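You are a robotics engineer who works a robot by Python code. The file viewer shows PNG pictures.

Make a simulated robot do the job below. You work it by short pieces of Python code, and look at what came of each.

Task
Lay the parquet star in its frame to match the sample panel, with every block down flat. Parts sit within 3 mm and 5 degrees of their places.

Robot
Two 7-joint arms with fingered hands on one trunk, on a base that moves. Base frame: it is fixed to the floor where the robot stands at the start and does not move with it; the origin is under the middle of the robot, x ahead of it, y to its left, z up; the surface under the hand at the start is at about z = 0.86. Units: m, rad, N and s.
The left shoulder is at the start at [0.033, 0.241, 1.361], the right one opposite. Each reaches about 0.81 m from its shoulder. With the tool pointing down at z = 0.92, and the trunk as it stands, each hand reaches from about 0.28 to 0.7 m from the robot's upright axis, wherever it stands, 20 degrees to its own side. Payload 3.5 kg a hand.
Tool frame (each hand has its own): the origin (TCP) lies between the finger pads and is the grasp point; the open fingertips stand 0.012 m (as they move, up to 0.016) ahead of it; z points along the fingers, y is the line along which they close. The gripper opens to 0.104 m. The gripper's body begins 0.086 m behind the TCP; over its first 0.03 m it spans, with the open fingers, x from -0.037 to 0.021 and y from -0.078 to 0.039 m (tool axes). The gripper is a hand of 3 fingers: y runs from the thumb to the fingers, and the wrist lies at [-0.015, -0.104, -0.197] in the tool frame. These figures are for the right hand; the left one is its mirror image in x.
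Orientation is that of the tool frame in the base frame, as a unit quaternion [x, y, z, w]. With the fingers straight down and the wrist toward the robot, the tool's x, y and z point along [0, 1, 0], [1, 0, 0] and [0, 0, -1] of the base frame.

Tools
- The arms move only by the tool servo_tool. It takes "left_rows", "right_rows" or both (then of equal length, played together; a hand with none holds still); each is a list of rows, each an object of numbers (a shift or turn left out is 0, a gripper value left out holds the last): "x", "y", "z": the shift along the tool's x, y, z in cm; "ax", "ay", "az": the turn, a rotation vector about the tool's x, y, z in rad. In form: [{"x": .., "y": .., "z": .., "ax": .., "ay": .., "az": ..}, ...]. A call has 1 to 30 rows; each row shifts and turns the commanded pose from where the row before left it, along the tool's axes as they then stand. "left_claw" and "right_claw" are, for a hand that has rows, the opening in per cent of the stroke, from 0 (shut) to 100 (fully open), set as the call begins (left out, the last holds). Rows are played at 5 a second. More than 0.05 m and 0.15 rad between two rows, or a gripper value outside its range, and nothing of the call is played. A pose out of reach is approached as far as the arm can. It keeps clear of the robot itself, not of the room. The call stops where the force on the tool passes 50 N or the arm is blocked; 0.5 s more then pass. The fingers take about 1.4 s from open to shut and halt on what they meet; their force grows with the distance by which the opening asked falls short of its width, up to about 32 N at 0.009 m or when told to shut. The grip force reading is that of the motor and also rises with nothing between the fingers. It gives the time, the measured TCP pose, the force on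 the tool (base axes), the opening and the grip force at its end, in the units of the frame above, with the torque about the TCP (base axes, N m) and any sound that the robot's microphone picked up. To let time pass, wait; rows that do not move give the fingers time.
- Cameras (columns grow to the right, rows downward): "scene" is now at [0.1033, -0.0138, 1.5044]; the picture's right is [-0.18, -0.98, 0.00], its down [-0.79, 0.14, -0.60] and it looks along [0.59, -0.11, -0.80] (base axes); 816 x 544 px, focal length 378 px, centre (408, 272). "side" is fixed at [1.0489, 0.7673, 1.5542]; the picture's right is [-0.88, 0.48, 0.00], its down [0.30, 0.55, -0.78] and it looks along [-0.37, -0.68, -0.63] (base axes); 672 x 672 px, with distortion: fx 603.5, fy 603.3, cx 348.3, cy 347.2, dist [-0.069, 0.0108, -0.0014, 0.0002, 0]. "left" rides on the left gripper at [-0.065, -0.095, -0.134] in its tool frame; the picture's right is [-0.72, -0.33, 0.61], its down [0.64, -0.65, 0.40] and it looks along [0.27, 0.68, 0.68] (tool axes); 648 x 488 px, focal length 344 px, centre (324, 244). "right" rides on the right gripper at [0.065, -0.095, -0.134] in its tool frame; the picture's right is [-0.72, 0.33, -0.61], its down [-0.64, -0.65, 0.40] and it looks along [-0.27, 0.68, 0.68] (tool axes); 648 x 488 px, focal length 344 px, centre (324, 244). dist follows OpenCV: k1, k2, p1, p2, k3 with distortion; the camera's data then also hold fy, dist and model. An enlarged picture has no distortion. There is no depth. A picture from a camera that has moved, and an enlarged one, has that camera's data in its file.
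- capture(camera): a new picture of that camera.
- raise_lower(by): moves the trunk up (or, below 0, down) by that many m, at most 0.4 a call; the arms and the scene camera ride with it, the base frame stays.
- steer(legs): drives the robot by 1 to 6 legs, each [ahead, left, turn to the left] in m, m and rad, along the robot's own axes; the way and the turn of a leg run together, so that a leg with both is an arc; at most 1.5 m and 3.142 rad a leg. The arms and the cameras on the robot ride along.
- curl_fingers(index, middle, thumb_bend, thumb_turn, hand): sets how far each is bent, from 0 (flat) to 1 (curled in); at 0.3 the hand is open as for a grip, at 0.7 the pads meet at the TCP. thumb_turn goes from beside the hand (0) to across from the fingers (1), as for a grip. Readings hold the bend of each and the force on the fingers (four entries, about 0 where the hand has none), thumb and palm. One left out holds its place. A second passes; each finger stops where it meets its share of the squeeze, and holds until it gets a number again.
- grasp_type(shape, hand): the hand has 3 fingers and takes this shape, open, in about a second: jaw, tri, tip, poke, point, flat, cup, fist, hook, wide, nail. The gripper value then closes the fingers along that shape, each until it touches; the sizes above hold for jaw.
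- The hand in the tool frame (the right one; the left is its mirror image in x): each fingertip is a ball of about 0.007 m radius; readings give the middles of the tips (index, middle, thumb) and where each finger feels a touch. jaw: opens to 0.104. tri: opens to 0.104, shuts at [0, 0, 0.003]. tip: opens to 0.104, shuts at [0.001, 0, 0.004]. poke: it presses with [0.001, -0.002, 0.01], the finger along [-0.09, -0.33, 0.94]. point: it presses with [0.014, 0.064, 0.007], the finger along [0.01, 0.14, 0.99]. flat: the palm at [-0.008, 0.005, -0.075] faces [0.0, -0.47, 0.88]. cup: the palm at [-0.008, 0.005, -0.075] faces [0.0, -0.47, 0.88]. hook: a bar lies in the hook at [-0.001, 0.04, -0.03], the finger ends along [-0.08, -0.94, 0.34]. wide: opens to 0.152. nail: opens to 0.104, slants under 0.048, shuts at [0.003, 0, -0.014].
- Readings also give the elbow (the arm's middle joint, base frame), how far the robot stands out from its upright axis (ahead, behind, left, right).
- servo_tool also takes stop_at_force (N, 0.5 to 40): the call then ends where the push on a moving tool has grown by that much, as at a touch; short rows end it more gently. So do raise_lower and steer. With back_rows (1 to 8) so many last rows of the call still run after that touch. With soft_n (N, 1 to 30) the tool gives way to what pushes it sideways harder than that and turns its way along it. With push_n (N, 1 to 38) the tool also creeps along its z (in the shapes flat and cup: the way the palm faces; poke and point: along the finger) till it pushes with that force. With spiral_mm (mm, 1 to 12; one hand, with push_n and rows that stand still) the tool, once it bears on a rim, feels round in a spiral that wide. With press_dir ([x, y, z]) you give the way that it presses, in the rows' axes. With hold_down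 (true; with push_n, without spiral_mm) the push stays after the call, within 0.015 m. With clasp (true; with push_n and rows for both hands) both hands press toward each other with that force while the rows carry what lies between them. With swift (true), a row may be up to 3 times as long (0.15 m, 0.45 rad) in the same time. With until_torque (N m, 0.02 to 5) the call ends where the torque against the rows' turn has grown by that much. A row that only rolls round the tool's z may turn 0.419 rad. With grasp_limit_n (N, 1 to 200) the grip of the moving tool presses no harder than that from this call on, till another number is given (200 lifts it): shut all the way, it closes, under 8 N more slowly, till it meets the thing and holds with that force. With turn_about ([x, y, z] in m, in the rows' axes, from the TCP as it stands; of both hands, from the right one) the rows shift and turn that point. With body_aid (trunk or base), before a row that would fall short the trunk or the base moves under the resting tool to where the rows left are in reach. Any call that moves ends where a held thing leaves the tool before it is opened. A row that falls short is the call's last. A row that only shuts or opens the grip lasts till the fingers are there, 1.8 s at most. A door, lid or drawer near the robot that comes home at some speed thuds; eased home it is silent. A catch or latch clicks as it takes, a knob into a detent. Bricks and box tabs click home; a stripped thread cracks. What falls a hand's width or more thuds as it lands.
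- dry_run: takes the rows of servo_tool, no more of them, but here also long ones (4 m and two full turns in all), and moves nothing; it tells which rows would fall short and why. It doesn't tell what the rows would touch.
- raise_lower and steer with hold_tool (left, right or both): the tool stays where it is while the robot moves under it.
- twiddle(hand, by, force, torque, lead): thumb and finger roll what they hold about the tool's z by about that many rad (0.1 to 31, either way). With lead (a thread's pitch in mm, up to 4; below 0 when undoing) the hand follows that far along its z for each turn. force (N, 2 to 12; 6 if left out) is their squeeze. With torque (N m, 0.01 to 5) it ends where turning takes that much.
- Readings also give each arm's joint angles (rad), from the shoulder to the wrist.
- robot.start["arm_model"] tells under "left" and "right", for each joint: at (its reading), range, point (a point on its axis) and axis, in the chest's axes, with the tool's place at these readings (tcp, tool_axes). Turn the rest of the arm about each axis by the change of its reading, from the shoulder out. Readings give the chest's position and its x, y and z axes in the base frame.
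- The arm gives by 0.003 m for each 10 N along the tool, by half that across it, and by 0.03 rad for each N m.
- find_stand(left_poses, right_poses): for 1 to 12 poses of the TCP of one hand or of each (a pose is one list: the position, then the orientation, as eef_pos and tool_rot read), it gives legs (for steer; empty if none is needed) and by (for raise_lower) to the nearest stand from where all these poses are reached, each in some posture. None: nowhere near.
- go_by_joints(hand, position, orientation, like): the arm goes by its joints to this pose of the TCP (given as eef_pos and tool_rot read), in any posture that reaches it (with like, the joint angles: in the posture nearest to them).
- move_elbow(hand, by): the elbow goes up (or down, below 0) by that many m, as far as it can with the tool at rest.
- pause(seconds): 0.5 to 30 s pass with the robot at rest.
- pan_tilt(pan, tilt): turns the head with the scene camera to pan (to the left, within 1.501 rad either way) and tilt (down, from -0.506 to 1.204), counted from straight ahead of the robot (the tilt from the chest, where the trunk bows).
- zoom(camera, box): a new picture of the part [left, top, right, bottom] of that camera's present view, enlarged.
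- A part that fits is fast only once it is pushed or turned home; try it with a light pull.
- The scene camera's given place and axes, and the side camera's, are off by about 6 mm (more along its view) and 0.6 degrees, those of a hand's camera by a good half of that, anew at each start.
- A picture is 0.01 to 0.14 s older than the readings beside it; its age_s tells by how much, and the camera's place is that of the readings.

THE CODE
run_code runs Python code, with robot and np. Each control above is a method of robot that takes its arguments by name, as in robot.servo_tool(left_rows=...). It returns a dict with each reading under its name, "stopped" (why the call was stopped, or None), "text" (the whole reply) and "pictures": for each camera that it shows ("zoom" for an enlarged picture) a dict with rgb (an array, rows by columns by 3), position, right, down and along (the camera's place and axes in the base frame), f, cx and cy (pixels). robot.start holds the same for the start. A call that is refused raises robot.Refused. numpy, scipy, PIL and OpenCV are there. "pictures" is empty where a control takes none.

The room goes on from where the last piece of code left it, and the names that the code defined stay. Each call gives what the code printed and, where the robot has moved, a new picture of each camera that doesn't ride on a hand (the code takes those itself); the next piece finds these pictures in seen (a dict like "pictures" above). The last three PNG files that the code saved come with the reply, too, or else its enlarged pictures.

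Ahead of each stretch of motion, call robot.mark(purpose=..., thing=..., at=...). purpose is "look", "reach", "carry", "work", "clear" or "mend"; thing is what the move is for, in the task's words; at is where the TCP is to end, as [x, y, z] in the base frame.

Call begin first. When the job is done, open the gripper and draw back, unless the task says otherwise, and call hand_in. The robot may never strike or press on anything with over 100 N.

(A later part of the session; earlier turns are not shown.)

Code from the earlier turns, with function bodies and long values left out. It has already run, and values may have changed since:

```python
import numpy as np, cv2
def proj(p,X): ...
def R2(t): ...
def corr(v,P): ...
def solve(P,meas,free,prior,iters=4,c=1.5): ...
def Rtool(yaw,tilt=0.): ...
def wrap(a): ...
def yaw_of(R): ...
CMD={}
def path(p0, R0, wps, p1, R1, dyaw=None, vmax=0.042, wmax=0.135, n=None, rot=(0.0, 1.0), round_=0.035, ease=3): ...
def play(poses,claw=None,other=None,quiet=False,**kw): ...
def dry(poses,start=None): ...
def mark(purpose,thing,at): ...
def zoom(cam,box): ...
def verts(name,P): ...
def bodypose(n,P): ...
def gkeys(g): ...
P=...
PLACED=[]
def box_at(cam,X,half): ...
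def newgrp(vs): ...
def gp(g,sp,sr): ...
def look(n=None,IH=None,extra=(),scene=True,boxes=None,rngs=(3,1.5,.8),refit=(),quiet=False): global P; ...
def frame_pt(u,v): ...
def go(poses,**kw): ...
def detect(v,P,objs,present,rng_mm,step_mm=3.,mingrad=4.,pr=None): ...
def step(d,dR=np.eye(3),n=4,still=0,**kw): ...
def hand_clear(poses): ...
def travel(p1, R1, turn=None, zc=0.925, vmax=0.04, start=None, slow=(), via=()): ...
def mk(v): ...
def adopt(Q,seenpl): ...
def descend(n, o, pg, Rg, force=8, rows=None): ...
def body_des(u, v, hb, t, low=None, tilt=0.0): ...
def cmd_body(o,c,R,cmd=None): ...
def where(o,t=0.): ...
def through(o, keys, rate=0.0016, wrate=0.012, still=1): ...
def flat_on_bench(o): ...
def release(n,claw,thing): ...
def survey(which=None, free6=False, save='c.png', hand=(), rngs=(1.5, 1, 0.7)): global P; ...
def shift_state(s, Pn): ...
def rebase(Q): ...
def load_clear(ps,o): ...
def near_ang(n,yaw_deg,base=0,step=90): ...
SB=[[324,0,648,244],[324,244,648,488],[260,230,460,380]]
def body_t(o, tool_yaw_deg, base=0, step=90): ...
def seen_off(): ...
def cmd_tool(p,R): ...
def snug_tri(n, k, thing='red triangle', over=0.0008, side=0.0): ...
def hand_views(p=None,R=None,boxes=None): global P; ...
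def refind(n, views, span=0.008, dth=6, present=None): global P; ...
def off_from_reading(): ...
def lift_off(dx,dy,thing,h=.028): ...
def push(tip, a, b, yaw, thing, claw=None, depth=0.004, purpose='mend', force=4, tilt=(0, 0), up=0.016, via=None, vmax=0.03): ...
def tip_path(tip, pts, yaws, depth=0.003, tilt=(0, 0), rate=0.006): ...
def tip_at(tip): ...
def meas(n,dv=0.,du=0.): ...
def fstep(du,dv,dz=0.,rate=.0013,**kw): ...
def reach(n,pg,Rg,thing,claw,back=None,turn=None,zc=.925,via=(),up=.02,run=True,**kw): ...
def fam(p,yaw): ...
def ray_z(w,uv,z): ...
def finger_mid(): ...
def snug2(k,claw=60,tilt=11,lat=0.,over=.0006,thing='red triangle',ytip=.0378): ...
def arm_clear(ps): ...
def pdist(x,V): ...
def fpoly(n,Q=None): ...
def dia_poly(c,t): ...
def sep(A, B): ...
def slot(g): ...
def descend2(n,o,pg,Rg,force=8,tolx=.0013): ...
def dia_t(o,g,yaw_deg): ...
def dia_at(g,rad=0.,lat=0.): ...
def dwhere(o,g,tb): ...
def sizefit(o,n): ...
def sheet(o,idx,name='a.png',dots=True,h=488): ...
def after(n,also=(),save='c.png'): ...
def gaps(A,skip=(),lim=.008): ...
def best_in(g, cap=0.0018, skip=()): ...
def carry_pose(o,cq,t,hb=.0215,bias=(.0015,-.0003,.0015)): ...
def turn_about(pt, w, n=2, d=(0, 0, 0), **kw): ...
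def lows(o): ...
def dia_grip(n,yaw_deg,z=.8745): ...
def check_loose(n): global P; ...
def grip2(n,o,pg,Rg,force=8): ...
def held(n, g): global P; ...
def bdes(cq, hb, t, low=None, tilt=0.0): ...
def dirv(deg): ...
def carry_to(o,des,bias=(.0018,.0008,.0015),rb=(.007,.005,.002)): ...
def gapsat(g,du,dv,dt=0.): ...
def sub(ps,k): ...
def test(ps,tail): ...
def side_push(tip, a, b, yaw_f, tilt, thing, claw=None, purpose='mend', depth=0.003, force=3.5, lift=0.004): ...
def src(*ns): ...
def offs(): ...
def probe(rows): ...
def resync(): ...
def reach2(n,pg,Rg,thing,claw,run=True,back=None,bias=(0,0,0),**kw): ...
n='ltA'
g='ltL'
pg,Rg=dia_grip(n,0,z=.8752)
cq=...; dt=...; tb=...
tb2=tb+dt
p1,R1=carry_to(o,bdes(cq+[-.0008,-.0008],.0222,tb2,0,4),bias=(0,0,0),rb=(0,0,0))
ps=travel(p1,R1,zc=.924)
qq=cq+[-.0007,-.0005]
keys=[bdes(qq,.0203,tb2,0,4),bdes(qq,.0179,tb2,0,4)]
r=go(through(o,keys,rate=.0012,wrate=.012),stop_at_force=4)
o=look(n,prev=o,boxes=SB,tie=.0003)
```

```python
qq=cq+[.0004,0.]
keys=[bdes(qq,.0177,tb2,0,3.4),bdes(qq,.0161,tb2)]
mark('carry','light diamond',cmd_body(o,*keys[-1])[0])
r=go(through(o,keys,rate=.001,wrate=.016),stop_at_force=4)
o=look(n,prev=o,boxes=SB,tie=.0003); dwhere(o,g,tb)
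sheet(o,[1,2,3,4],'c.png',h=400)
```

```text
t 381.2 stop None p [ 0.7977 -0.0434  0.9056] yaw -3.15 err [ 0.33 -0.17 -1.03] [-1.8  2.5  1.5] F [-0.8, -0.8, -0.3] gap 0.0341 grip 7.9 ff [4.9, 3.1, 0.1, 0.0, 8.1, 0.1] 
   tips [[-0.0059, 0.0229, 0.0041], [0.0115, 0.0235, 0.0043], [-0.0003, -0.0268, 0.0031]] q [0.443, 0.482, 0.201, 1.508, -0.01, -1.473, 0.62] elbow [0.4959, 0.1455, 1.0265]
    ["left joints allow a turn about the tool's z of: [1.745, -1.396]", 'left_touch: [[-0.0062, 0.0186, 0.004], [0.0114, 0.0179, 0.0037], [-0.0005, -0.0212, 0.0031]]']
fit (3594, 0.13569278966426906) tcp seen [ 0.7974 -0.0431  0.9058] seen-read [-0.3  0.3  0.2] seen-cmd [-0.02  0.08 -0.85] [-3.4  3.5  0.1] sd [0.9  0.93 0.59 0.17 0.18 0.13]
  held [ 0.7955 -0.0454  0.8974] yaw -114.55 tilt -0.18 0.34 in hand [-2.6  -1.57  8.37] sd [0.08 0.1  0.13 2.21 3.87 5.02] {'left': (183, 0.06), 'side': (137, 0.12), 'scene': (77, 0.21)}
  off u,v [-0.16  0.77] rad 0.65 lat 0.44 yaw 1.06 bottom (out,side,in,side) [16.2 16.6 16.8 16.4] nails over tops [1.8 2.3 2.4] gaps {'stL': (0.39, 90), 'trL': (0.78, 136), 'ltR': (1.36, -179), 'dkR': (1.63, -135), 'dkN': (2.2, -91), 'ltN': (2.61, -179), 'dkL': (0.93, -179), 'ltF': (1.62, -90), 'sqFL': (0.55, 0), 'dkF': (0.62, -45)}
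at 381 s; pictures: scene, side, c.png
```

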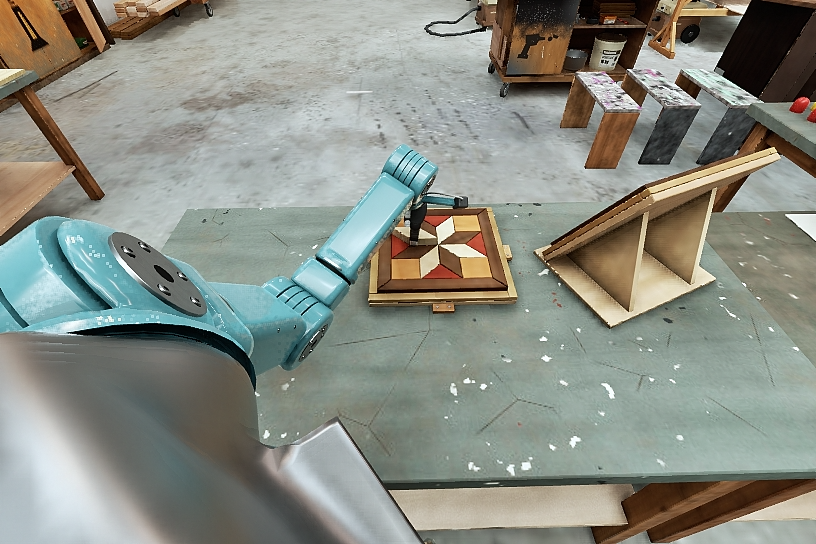

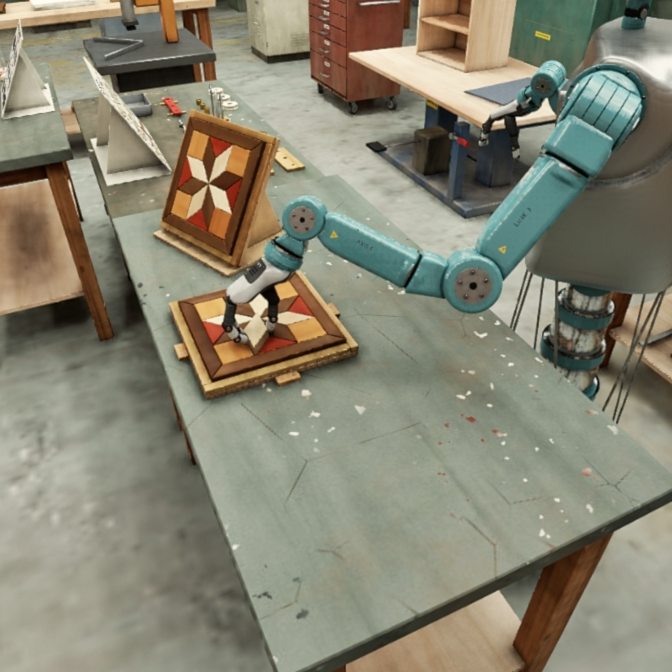

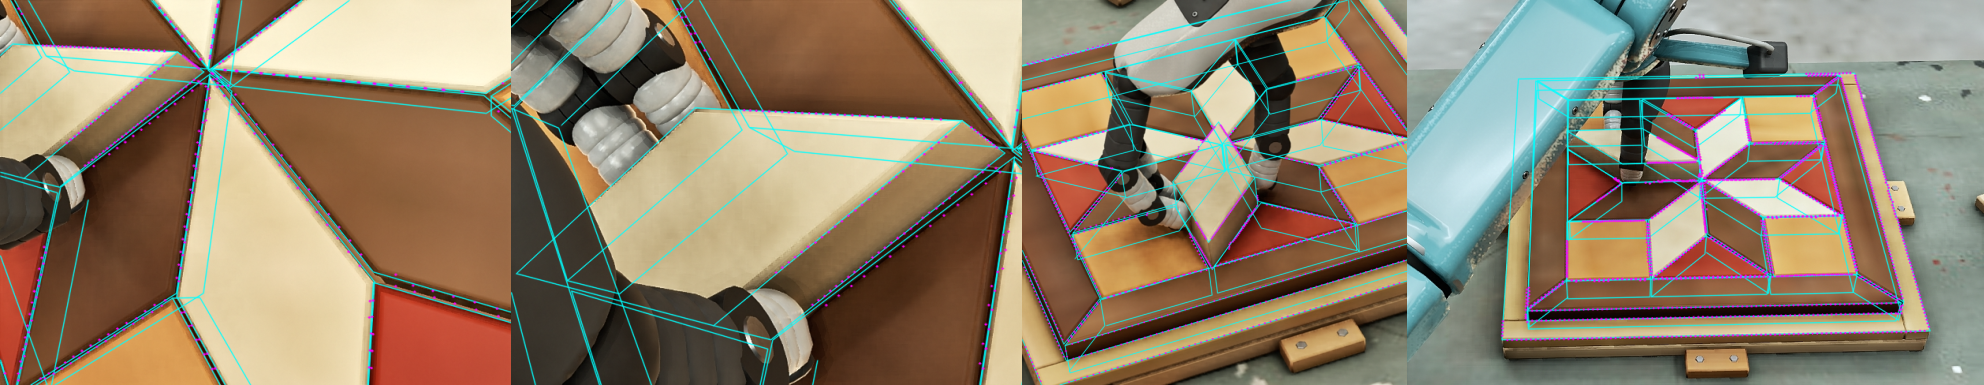

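```python
mark('carry','light diamond',CMD['left'][0]+[0,0,-.0011])
r=step([0,0,-.0011],n=1,still=1,stop_at_force=3)
o=look(n,prev=o,boxes=SB,tie=.0003); dwhere(o,g,tb)
hb=verts(n,P)[4:,2]-P['z0']-P['hf']
if not r['stopped'] and hb.max()<.0168:
    release(n,47,'light diamond')
    s=after(n,['dkA','sqA','trB','dkB'])
```

```text
t 381.8 stop None p [ 0.7984 -0.0438  0.9049] yaw -3.15 err [ 1.03 -0.57 -0.63] [-1.8  2.5  1.5] F [0.0, -0.9, 0.3] gap 0.034 grip 7.7 ff [6.1, 3.0, 0.1, 0.0, 8.4, 0.0] 
   tips [[-0.0059, 0.0229, 0.0041], [0.0115, 0.0235, 0.0043], [-0.0003, -0.0268, 0.0031]] q [0.445, 0.482, 0.199, 1.499, -0.012, -1.466, 0.62] elbow [0.4927, 0.1432, 1.0231]
    ["left joints allow a turn about the tool's z of: [1.745, -1.396]", 'left_touch: [[-0.0058, 0.0196, 0.0056], [0.0114, 0.0177, 0.004], [-0.0009, -0.0212, 0.0032]]']
fit (3500, 0.12532928129012844) tcp seen [ 0.7982 -0.0435  0.9041] seen-read [-0.2  0.3 -0.8] seen-cmd [ 0.86 -0.22 -1.4 ] [-3.4  3.2  0.5] sd [0.93 0.94 0.6  0.17 0.18 0.13]
  held [ 0.7962 -0.0456  0.8956] yaw -114.76 tilt 0.37 0.56 in hand [-2.46 -1.73  8.5 ] sd [0.09 0.11 0.14 2.6  4.3  5.11] {'left': (182, 0.06), 'side': (106, 0.07), 'scene': (57, 0.1)}
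  off u,v [0.54 0.74] rad 0.89 lat -0.21 yaw 0.86 bottom (out,side,in,side) [14.8 15.  14.6 14.5] nails over tops [0.1 0.6 0.8] gaps {'stL': (0.5, 90), 'trL': (1.47, 136), 'ltR': (1.87, -179), 'dkR': (2.02, -135), 'dkN': (2.24, -91), 'ltN': (3.13, -179), 'dkL': (1.64, -179), 'ltF': (1.65, -90), 'sqFL': (-0.11, 0), 'dkF': (0.27, -45)}
released: gap 0.0475 ff [0.0, 0.1, 0.0, 0.0, 0.0, 0.1] []
refound ltA 220 [19.04 48.32] -113.07
survey (6576, 0.131138884633141)
   ltA ltL off [-0.61  0.55] yaw -0.57 sd [0.07 0.1 ]
   dkA dkF off [ 0.1  -0.41] yaw 0.81 sd [0.13 0.09]
   sqA sqFL off [0.28 0.59] yaw -0.19 sd [0.09 0.15]
   trB trL off [-1.83  0.87] yaw -0.11 sd [0.14 0.11]
   dkB dkL off [-0.51 -0.43] yaw -0.07 sd [0.06 0.13]
gaps {'stL': (1.17, 90), 'trL': (1.6, 135), 'ltR': (2.27, -46), 'dkR': (1.68, -46), 'dkN': (2.51, -91), 'ltN': (1.19, -135), 'dkL': (-0.02, 180), 'ltF': (2.35, -46), 'sqFL': (1.0, 0), 'dkF': (1.48, -46)}
at 383 s; pictures: scene, side, c.png
```

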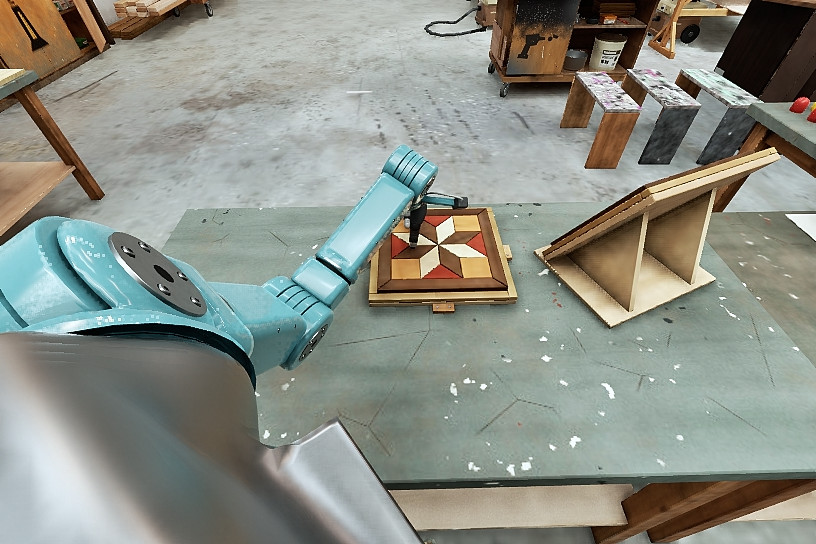

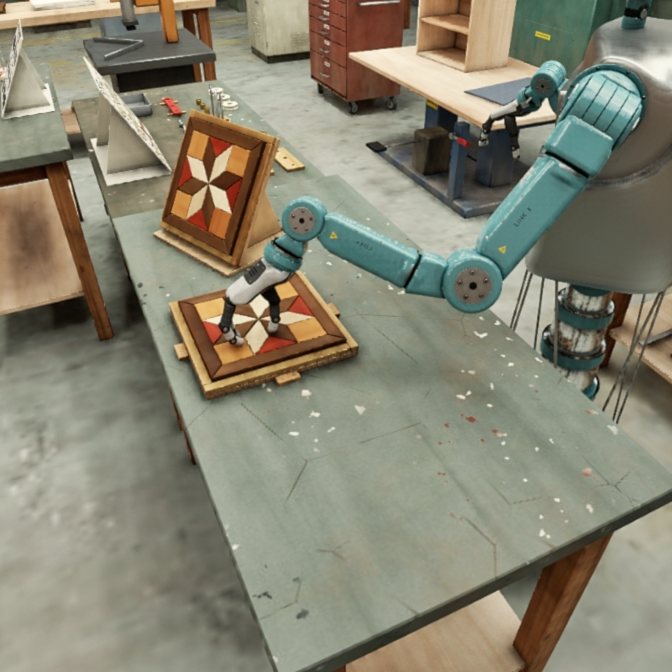

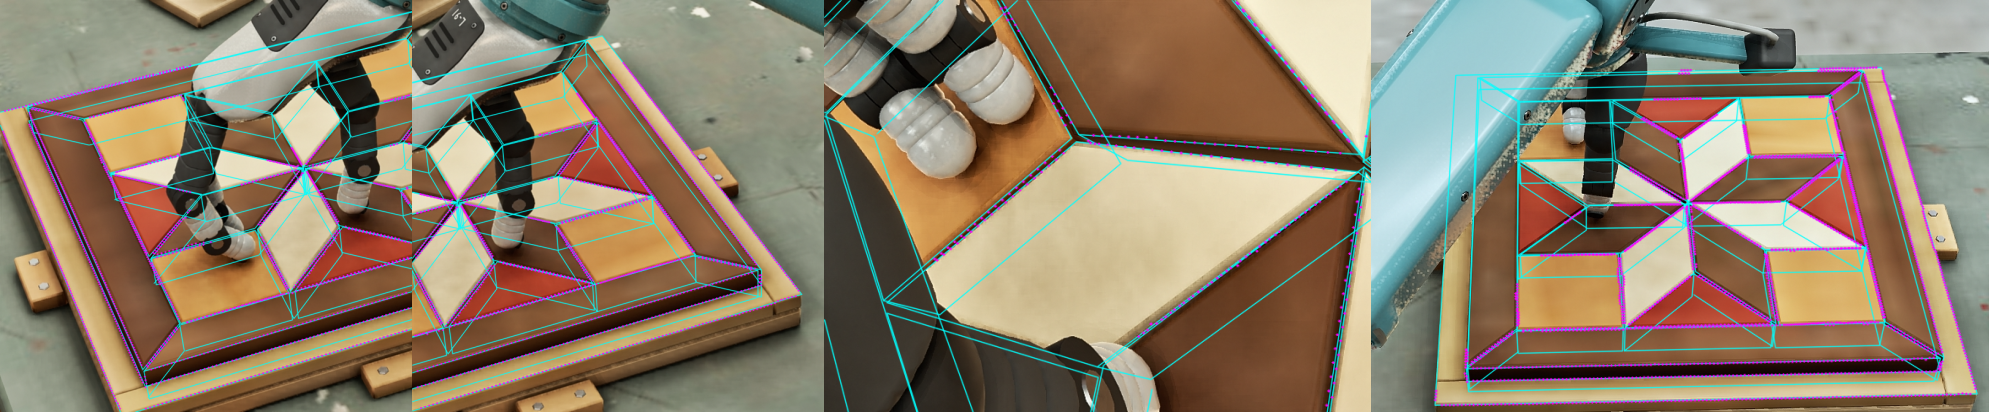

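```python
keep=dict(P)
hv=hand_views()
s=survey(['ltA','dkA','ltB','dkB'],free6=True,hand=hv,save=None)
P=keep
z=zoom('side',box_at('side',bodypose('ltA',P)[0],57)); z2=zoom('left',[324,200,648,444])
```

```text
survey (6574, 0.12658548559328234)
   ltA ltL off [-0.55  0.36] yaw -0.68 top corners [ 0.  -0.1 -0.6 -0.5] sd [0.08 0.13]
   dkA dkF off [-0.16 -0.37] yaw 0.92 top corners [-0.3 -0.3  0.6  0.6] sd [0.16 0.1 ]
   ltB ltF off [-0.12 -0.51] yaw -0.06 top corners [ 0.  -0.1 -0.1  0. ] sd [0.14 0.09]
   dkB dkL off [-0.45 -0.27] yaw -0.07 top corners [ 0.2  0.4 -0.1 -0.4] sd [0.08 0.13]
at 383 s; pictures: 1641_zoom.png, 1642_zoom.png, 1643_zoom.png
```

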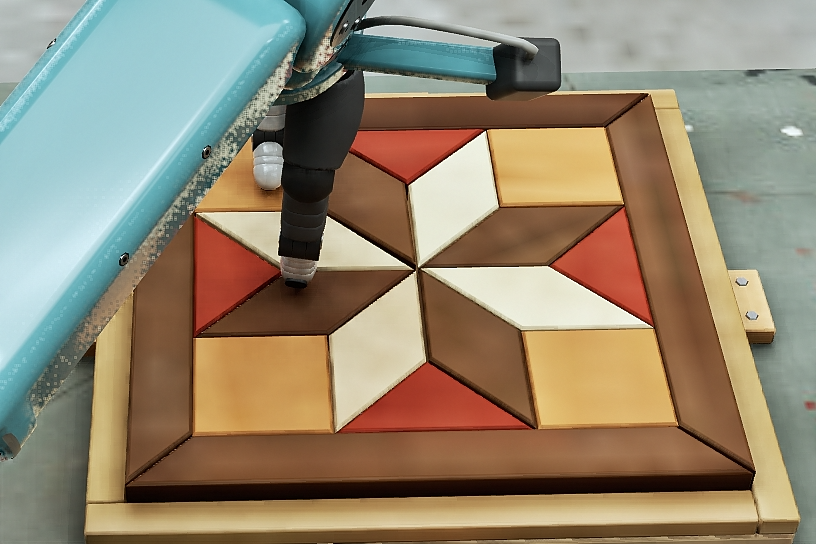

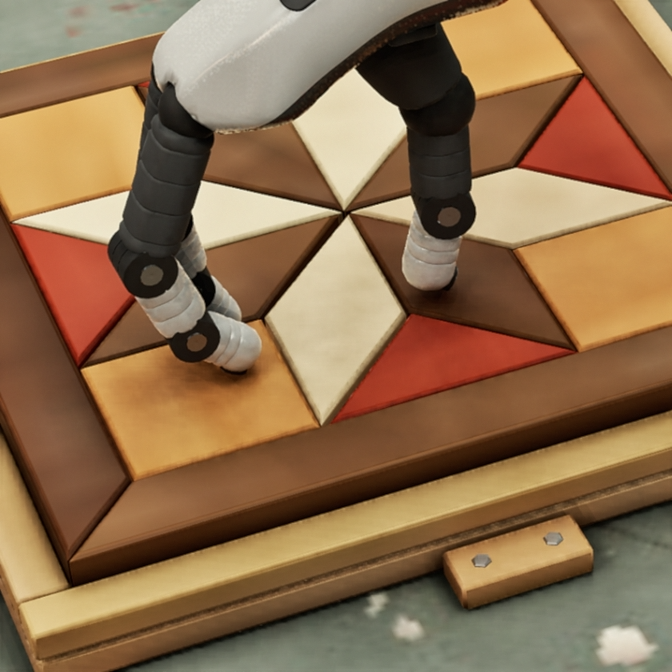

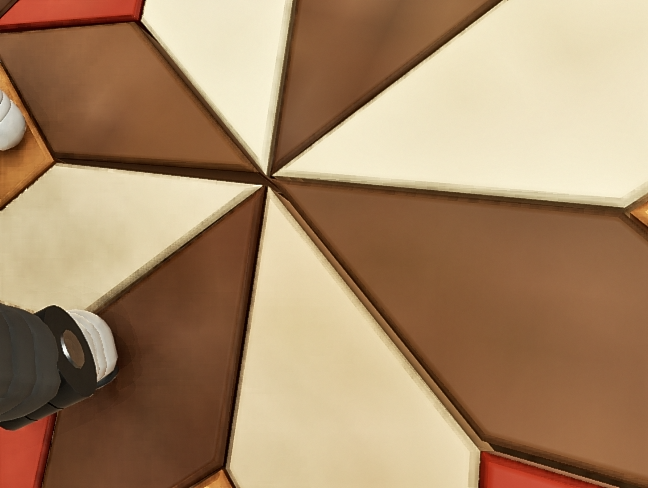

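```python
p0,R0=CMD['left']; pe=np.array([.66,.30,1.0]); Re=Rtool(np.radians(5))
ps=path(p0,R0,[p0+[0,0,.06]],pe,Re,dyaw=wrap(yaw_of(Re)-yaw_of(R0)),vmax=.04,rot=(.15,.95),round_=.035)
print(np.round([p for p,R in ps],3).tolist(),dry(ps)[:60],arm_clear(ps))
if dry(ps).startswith('every row') and ps[0][0][2]-p0[2]>.006:
    mark('clear','light diamond',pe)
    r=play(ps,claw=100)
    s=survey(save='c.png')
```

```text
[[0.797, -0.043, 0.919], [0.797, -0.043, 0.944], [0.788, -0.021, 0.968], [0.774, 0.015, 0.972], [0.76, 0.051, 0.975], [0.746, 0.086, 0.979], [0.731, 0.122, 0.982], [0.717, 0.158, 0.986], [0.703, 0.193, 0.989], [0.689, 0.229, 0.993], [0.674, 0.264, 0.996], [0.665, 0.288, 0.999], [0.66, 0.3, 1.0]] every row is in reach
left fingertips at the last pose, as n [(173, 4.5), (174, 4.1), (198, 3.9), (235, 3.4), (272, 2.9), (309, 2.4), (346, 1.9), (382, 1.6), (419, 1.3), (456, 1.2), (494, 1.1), (519, 1.1), (532, 1.1)]
t 386.2 stop None p [0.6594 0.3007 0.9979] yaw 4.87 err [-0.6  0.7 -2.1] [ 1.6 -4.2 -2.3] F [0.2, 0.4, -1.1] gap 0.0957 grip 0.1 ff [0.1, 0.0, 0.0, 0.0, 0.0, 0.0] 
   tips [[-0.0057, 0.0577, 0.0031], [0.0113, 0.0592, 0.0041], [0.0006, -0.0588, 0.002]] q [-0.318, 0.318, 1.389, 2.286, 0.559, -1.756, 0.155] elbow [0.347, 0.3198, 1.0068]
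    ["left joints allow a turn about the tool's z of: [3.142, -0.524]"]
survey (7447, 0.13131288362047575)
   stC stF off [0.43 0.13] yaw 0.04 sd [0.05 0.22]
   stA stL off [0.72 0.45] yaw 0.33 sd [0.16 0.05]
   stD stR off [-0.06 -0.6 ] yaw 0.07 sd [0.2  0.05]
   stB stN off [-0.49  0.6 ] yaw 0.06 sd [0.05 0.16]
   sqC sqNL off [-0.74  0.77] yaw 0.15 sd [0.09 0.09]
   trB trL off [-1.82  0.6 ] yaw 0.08 sd [0.14 0.09]
   trA trF off [ 0.28 -0.96] yaw 0.11 sd [0.11 0.18]
   sqD sqNR off [-0.57 -0.88] yaw 0.16 sd [0.09 0.09]
   sqB sqFR off [ 0.28 -0.75] yaw 0.05 sd [0.1  0.11]
   trC trR off [-0.98 -0.62] yaw 0.05 sd [0.14 0.08]
   trD trN off [-0.51  0.7 ] yaw 0.08 sd [0.08 0.13]
   ltD ltR off [-0.2  -0.68] yaw -0.13 sd [0.07 0.12]
   dkD dkR off [-0.67  0.21] yaw -0.41 sd [0.07 0.16]
   dkC dkN off [ 0.08 -0.53] yaw -0.61 sd [0.18 0.12]
   ltC ltN off [-1.02  0.23] yaw -0.04 sd [0.16 0.1 ]
   dkB dkL off [-0.45 -0.8 ] yaw 0.00 sd [0.08 0.15]
   ltB ltF off [-0.11 -0.42] yaw -0.06 sd [0.17 0.11]
   sqA sqFL off [0.31 0.76] yaw 0.16 sd [0.08 0.09]
   dkA dkF off [ 0.15 -0.21] yaw 0.89 sd [0.17 0.11]
   ltA ltL off [-0.49  0.73] yaw -0.60 sd [0.07 0.13]
at 387 s; pictures: scene, side, c.png
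```

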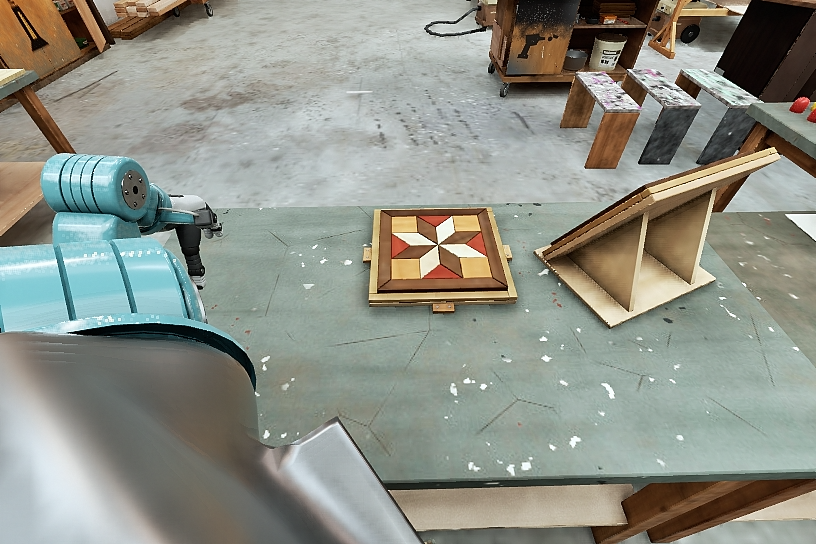

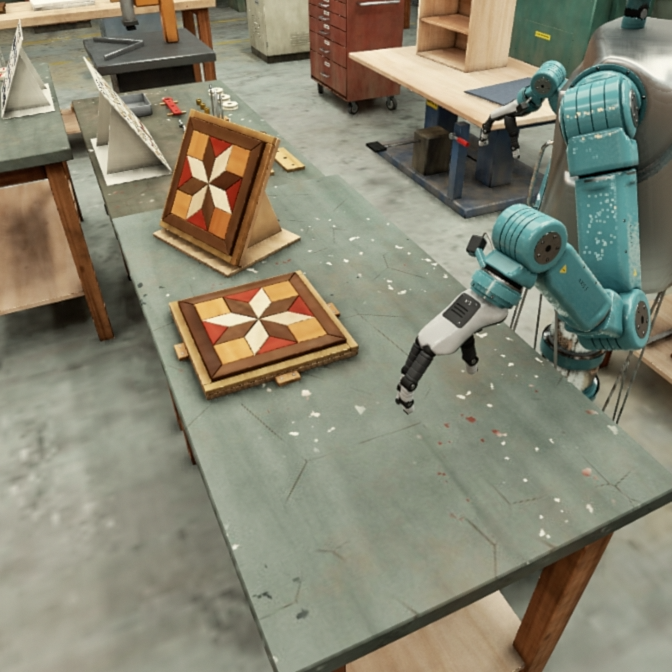

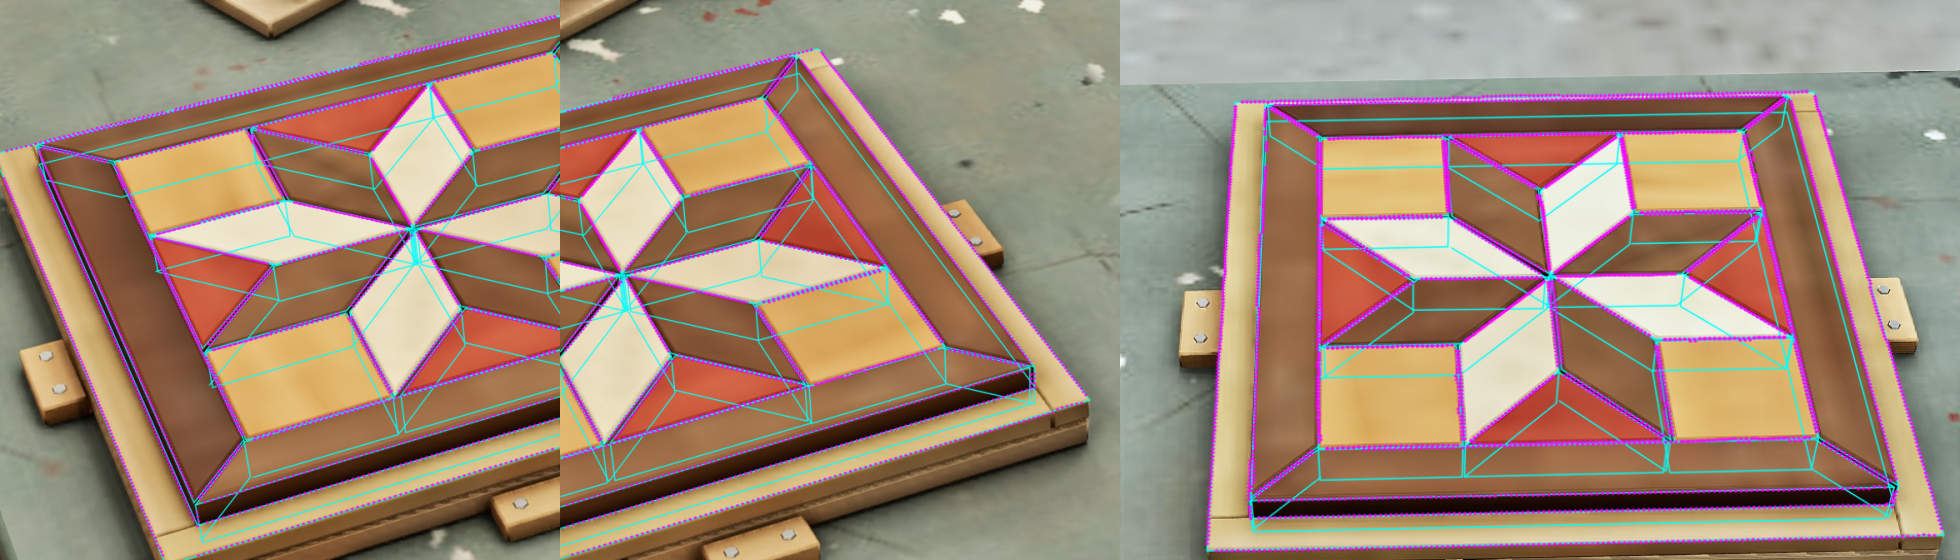

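```python
keep=dict(P); s=survey(free6=True,save=None); P=keep
import cv2
from PIL import Image
za=zoom('side',[140,100,300,260]); zb=zoom('side',[160,240,370,450])
Image.fromarray(np.hstack([za['rgb'],zb['rgb']])).save('d.png')
def at(v,px):
    b=v['box']; s=v['rgb'].shape[1]/(b[2]-b[0]); return [(px[0]-b[0])*s,(px[1]-b[1])*s]
# laid star: straighten by the known geometry
N=600; dst=np.float32([[0,0],[N,0],[N,N],[0,N]])
cs=np.array([np.r_[frame_pt(u,v),P['z0']+P['hf']+P['h']] for u,v in((.125,.125),(.125,-.125),(-.125,-.125),(-.125,.125))])
A=cv2.warpPerspective(zb['rgb'],cv2.getPerspectiveTransform(np.float32(proj(corr(zb,P),cs)),dst),(N,N))
Image.fromarray(A).save('e.png')
```

```text
survey (7458, 0.10149297992055964)
   stC stF off [ 0.63 -0.32] yaw 0.13 top corners [ 0.  -0.5 -0.6 -0.2] sd [0.06 0.24]
   stA stL off [ 0.5  -0.17] yaw -0.05 top corners [-0.  -0.4 -1.2 -1.1] sd [0.17 0.08]
   stD stR off [-0.12 -0.51] yaw 0.03 top corners [-0.2  0.4  0.4 -0.2] sd [0.22 0.1 ]
   stB stN off [-0.31  0.62] yaw 0.06 top corners [-0.1  0.5  0.4 -0.3] sd [0.06 0.17]
   sqC sqNL off [-0.77  0.72] yaw 0.11 top corners [ 0.1  0.3 -0.1 -0.4] sd [0.09 0.11]
   trB trL off [-1.94  0.48] yaw -0.16 top corners [ 0.4 -1.1 -0.3] sd [0.13 0.12]
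   trA trF off [ 0.35 -1.26] yaw 0.30 top corners [ 0.  -0.5  0. ] sd [0.15 0.24]
   sqD sqNR off [-0.43 -0.66] yaw 0.22 top corners [0.1 0.4 0.5 0.2] sd [0.09 0.12]
   sqB sqFR off [ 0.26 -0.82] yaw 0.05 top corners [ 0.1  0.  -0.1 -0. ] sd [0.1  0.14]
   trC trR off [-1.22 -0.45] yaw -0.09 top corners [-0.   0.3  0.3] sd [0.18 0.14]
   trD trN off [-0.56  0.56] yaw 0.00 top corners [-0.  -0.4  0.3] sd [0.09 0.15]
   ltD ltR off [-0.18 -0.77] yaw -0.24 top corners [ 0.1  0.  -0.1 -0. ] sd [0.09 0.23]
   dkD dkR off [-0.7   0.13] yaw -0.38 top corners [ 0.  -0.1 -0.2  0. ] sd [0.08 0.16]
   dkC dkN off [ 0.09 -0.56] yaw -1.79 top corners [ 1.7  0.9 -1.4 -0.6] sd [0.16 0.18]
   ltC ltN off [-1.09  0.12] yaw -0.08 top corners [-0.1 -0.2  0.   0.1] sd [0.16 0.13]
   dkB dkL off [-0.45 -0.92] yaw -0.03 top corners [-0.2  0.  -0.1 -0.3] sd [0.08 0.15]
   ltB ltF off [-0.08 -0.7 ] yaw 0.11 top corners [-0.1 -0.5 -0.3  0. ] sd [0.18 0.14]
   sqA sqFL off [0.28 0.62] yaw 0.13 top corners [-0.2 -0.   0.  -0.1] sd [0.08 0.1 ]
   dkA dkF off [ 0.24 -0.62] yaw 0.89 top corners [-0.4 -0.3 -0.4 -0.5] sd [0.18 0.19]
   ltA ltL off [-0.43  0.61] yaw -0.73 top corners [ 0.1  0.2 -0.3 -0.3] sd [0.09 0.19]
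at 391 s; pictures: d.png, e.png
```

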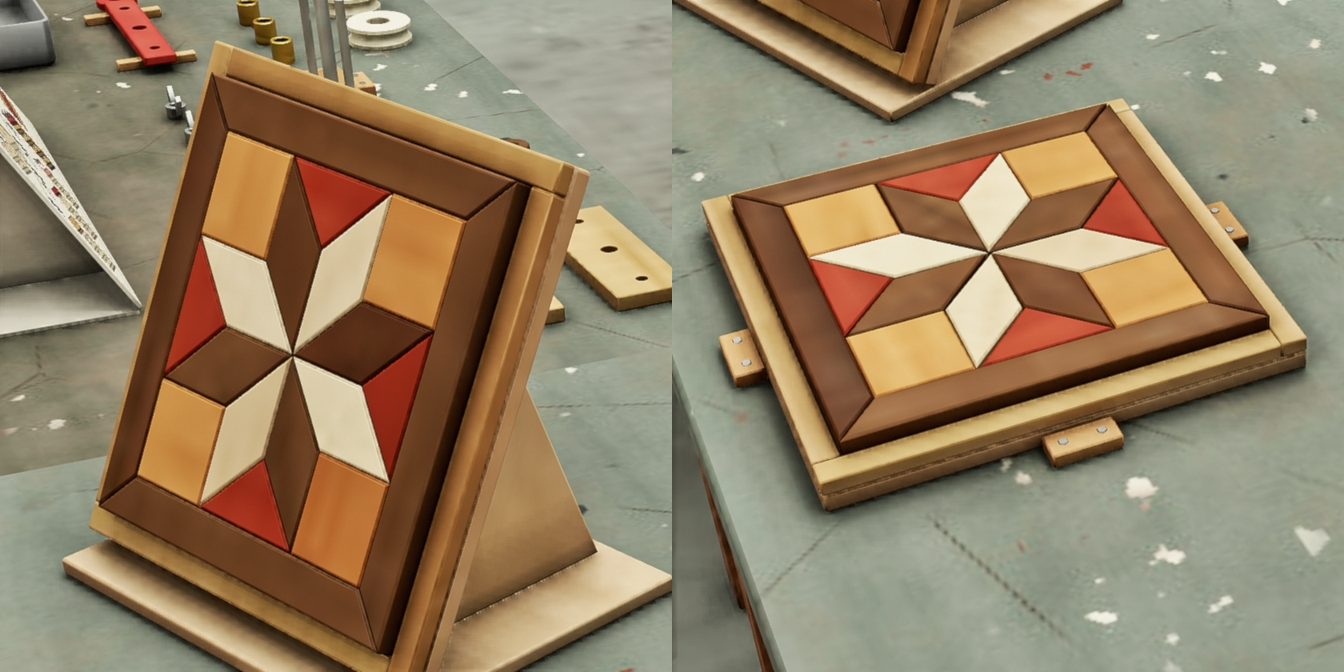

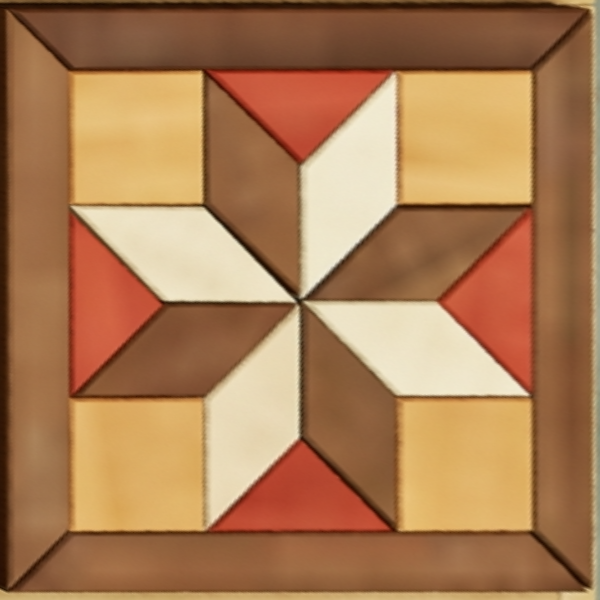

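```python
keep=dict(P)
for k in gkeys(hv[0]['grp']): P.setdefault(k,0.)
for rng in(3,1.5):
    m=[x for v in hv for x in detect(v,P,['fr']+PLACED,['fr']+PLACED,rng)]; P,sd,st=solve(P,m,gkeys(hv[0]['grp']),gp(hv[0]['grp'],.002,.002),iters=3,c=rng*1.5)
s=survey(['dkC','ltC','ltD','trD','stA','trB'],free6=True,hand=hv,save=None); P=keep
c=bodypose('dkC',P)[0]
a=zoom('side',box_at('side',c,40)); b=zoom('scene',box_at('scene',c,45))
Image.fromarray(np.hstack([cv2.resize(a['rgb'],(544,544)),b['rgb'],cv2.resize(hv[1]['rgb'],(630,474))[:474].repeat(1,0).tolist() and np.pad(cv2.resize(hv[1]['rgb'],(630,474)),((0,70),(0,0),(0,0)))]).astype(np.uint8)).save('d.png')
```

```text
survey (8707, 0.11475921753151942)
   dkC dkN off [ 0.1  -0.68] yaw -1.69 top corners [ 1.5  0.8 -1.4 -0.7] sd [0.13 0.11]
   ltC ltN off [-1.1   0.27] yaw -0.10 top corners [-0.  -0.1  0.1  0.2] sd [0.13 0.1 ]
   ltD ltR off [-0.19 -0.76] yaw -0.21 top corners [ 0.1  0.  -0.1 -0.1] sd [0.08 0.19]
   trD trN off [-0.55  0.55] yaw -0.06 top corners [-0.1 -0.4  0.4] sd [0.09 0.13]
   stA stL off [ 0.5  -0.02] yaw -0.03 top corners [ 0.  -0.3 -1.1 -0.9] sd [0.17 0.08]
   trB trL off [-1.83  0.7 ] yaw -0.23 top corners [ 0.7 -0.8 -0.3] sd [0.12 0.12]
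at 395 s; pictures: d.png
```

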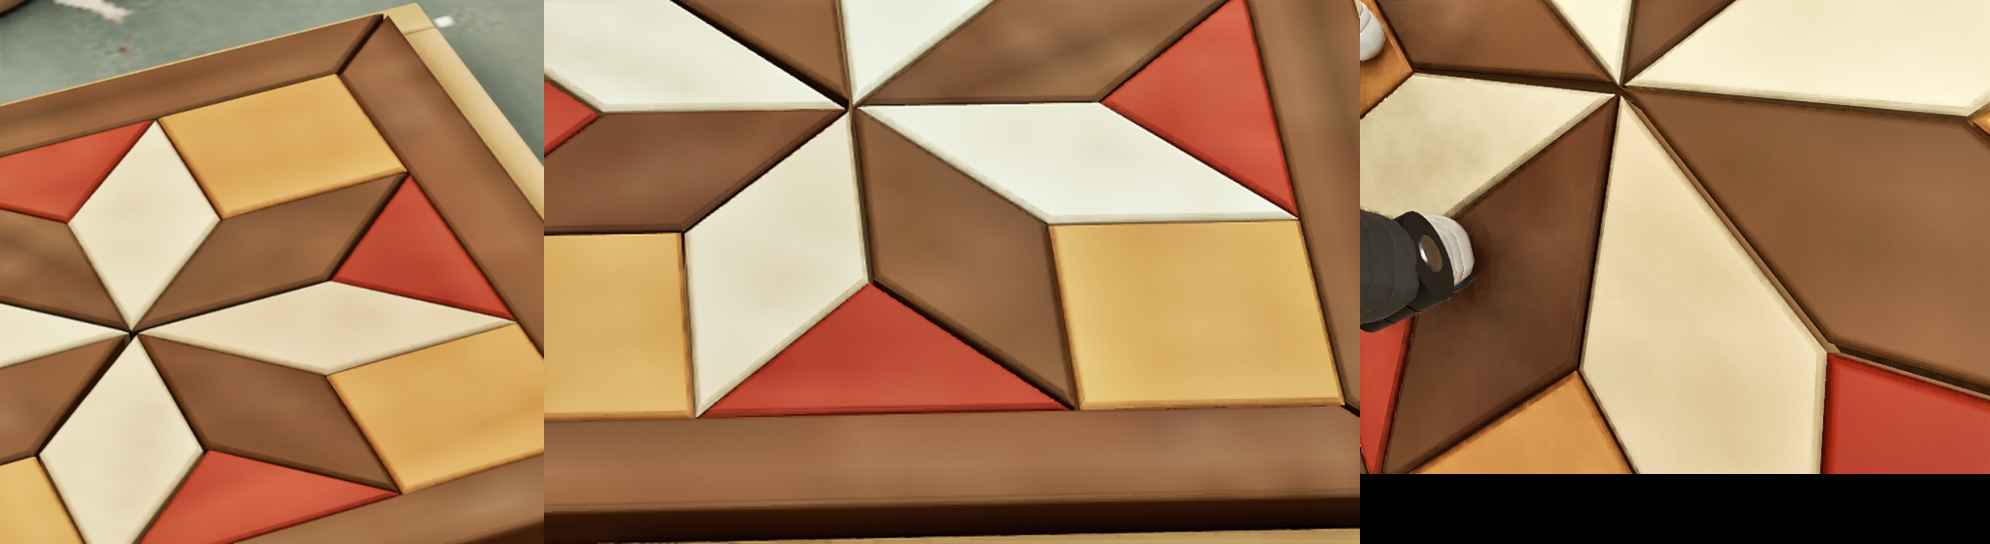

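```python
keep=dict(P)
pres=['fr']+PLACED
b=mk(zoom('scene',box_at('scene',bodypose('dkC',P)[0],68))); gb=newgrp([b])
a=mk(zoom('side',box_at('side',bodypose('dkC',P)[0],56)))
for k in gkeys(hv[0]['grp']): P.setdefault(k,0.)
oth=[q for q in pres if q!='dkC']
for vs,gg in(([b],gb),(hv,hv[0]['grp'])):
    for rng in(3,1.5,.8):
        m=[x for v in vs for x in detect(v,P,oth,pres,rng)]; P,sd,st=solve(P,m,gkeys(gg),gp(gg,.002,.003),iters=3,c=rng*1.5)
def rect(v,cu,cv,half=.016,N=384):
    t=np.linspace(half,-half,N); U,V=np.meshgrid(cu+t,cv+t,indexing='ij')
    X=np.c_[np.array([P['fr.x'],P['fr.y']])+np.c_[U.ravel(),V.ravel()]@R2(P['fr.t']).T,np.full(N*N,P['z0']+P['hf']+P['h'])]
    u=proj(corr(v,P),X).reshape(N,N,2).astype(np.float32); im=cv2.remap(v['rgb'],u[...,0],u[...,1],cv2.INTER_CUBIC)
    im=(255*(im/255.)**.7).astype(np.uint8)
    for i in range(0,N,48): im[i,::4]=(0,255,255); im[::4,i]=(0,255,255)
    return im
Vd=fpoly('dkC'); print(np.round(Vd*1000,1))
rows=[np.hstack([rect(v,*(x+(Vd.mean(0)-x)*.12)) for x in Vd]) for v in(a,b,hv[1])]
Image.fromarray(np.vstack(rows)).save('d.png'); P=keep
```

```text
[[-95.1 -39.4]
 [-39.8 -40. ]
 [ -0.3  -1.3]
 [-55.6  -0.7]]
at 397 s; pictures: d.png
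```

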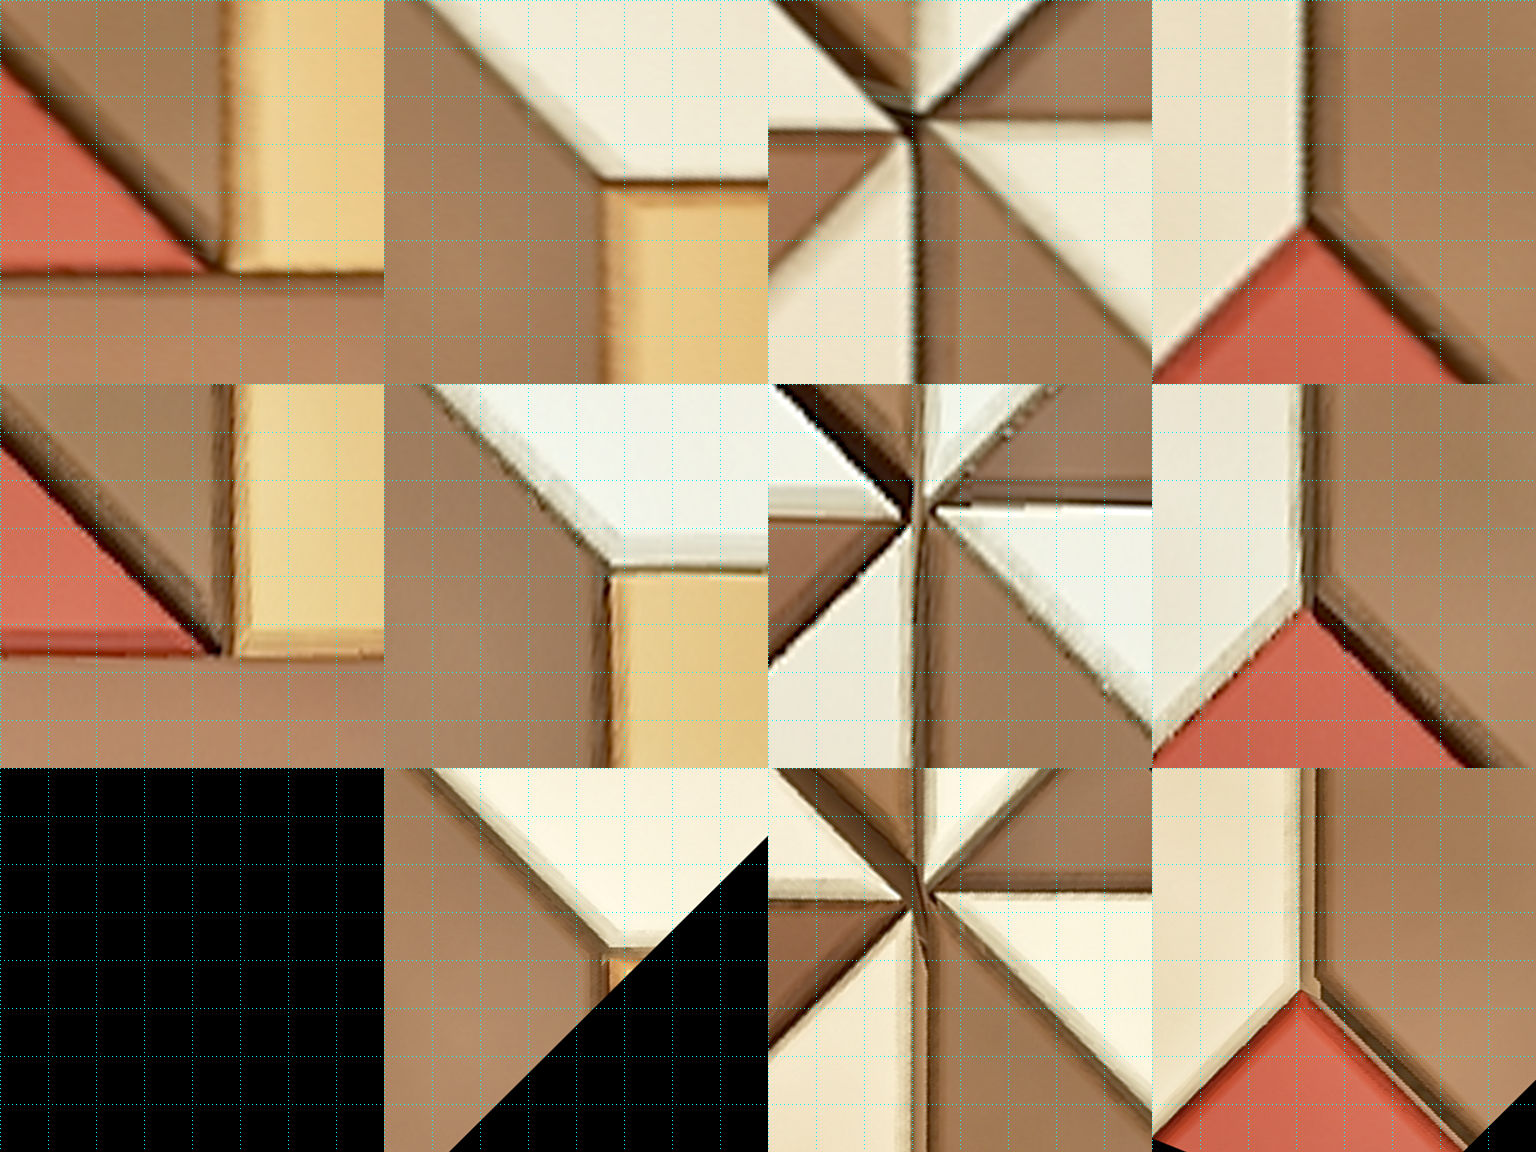

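Request:
hand_in()

```text
Handed in.
```

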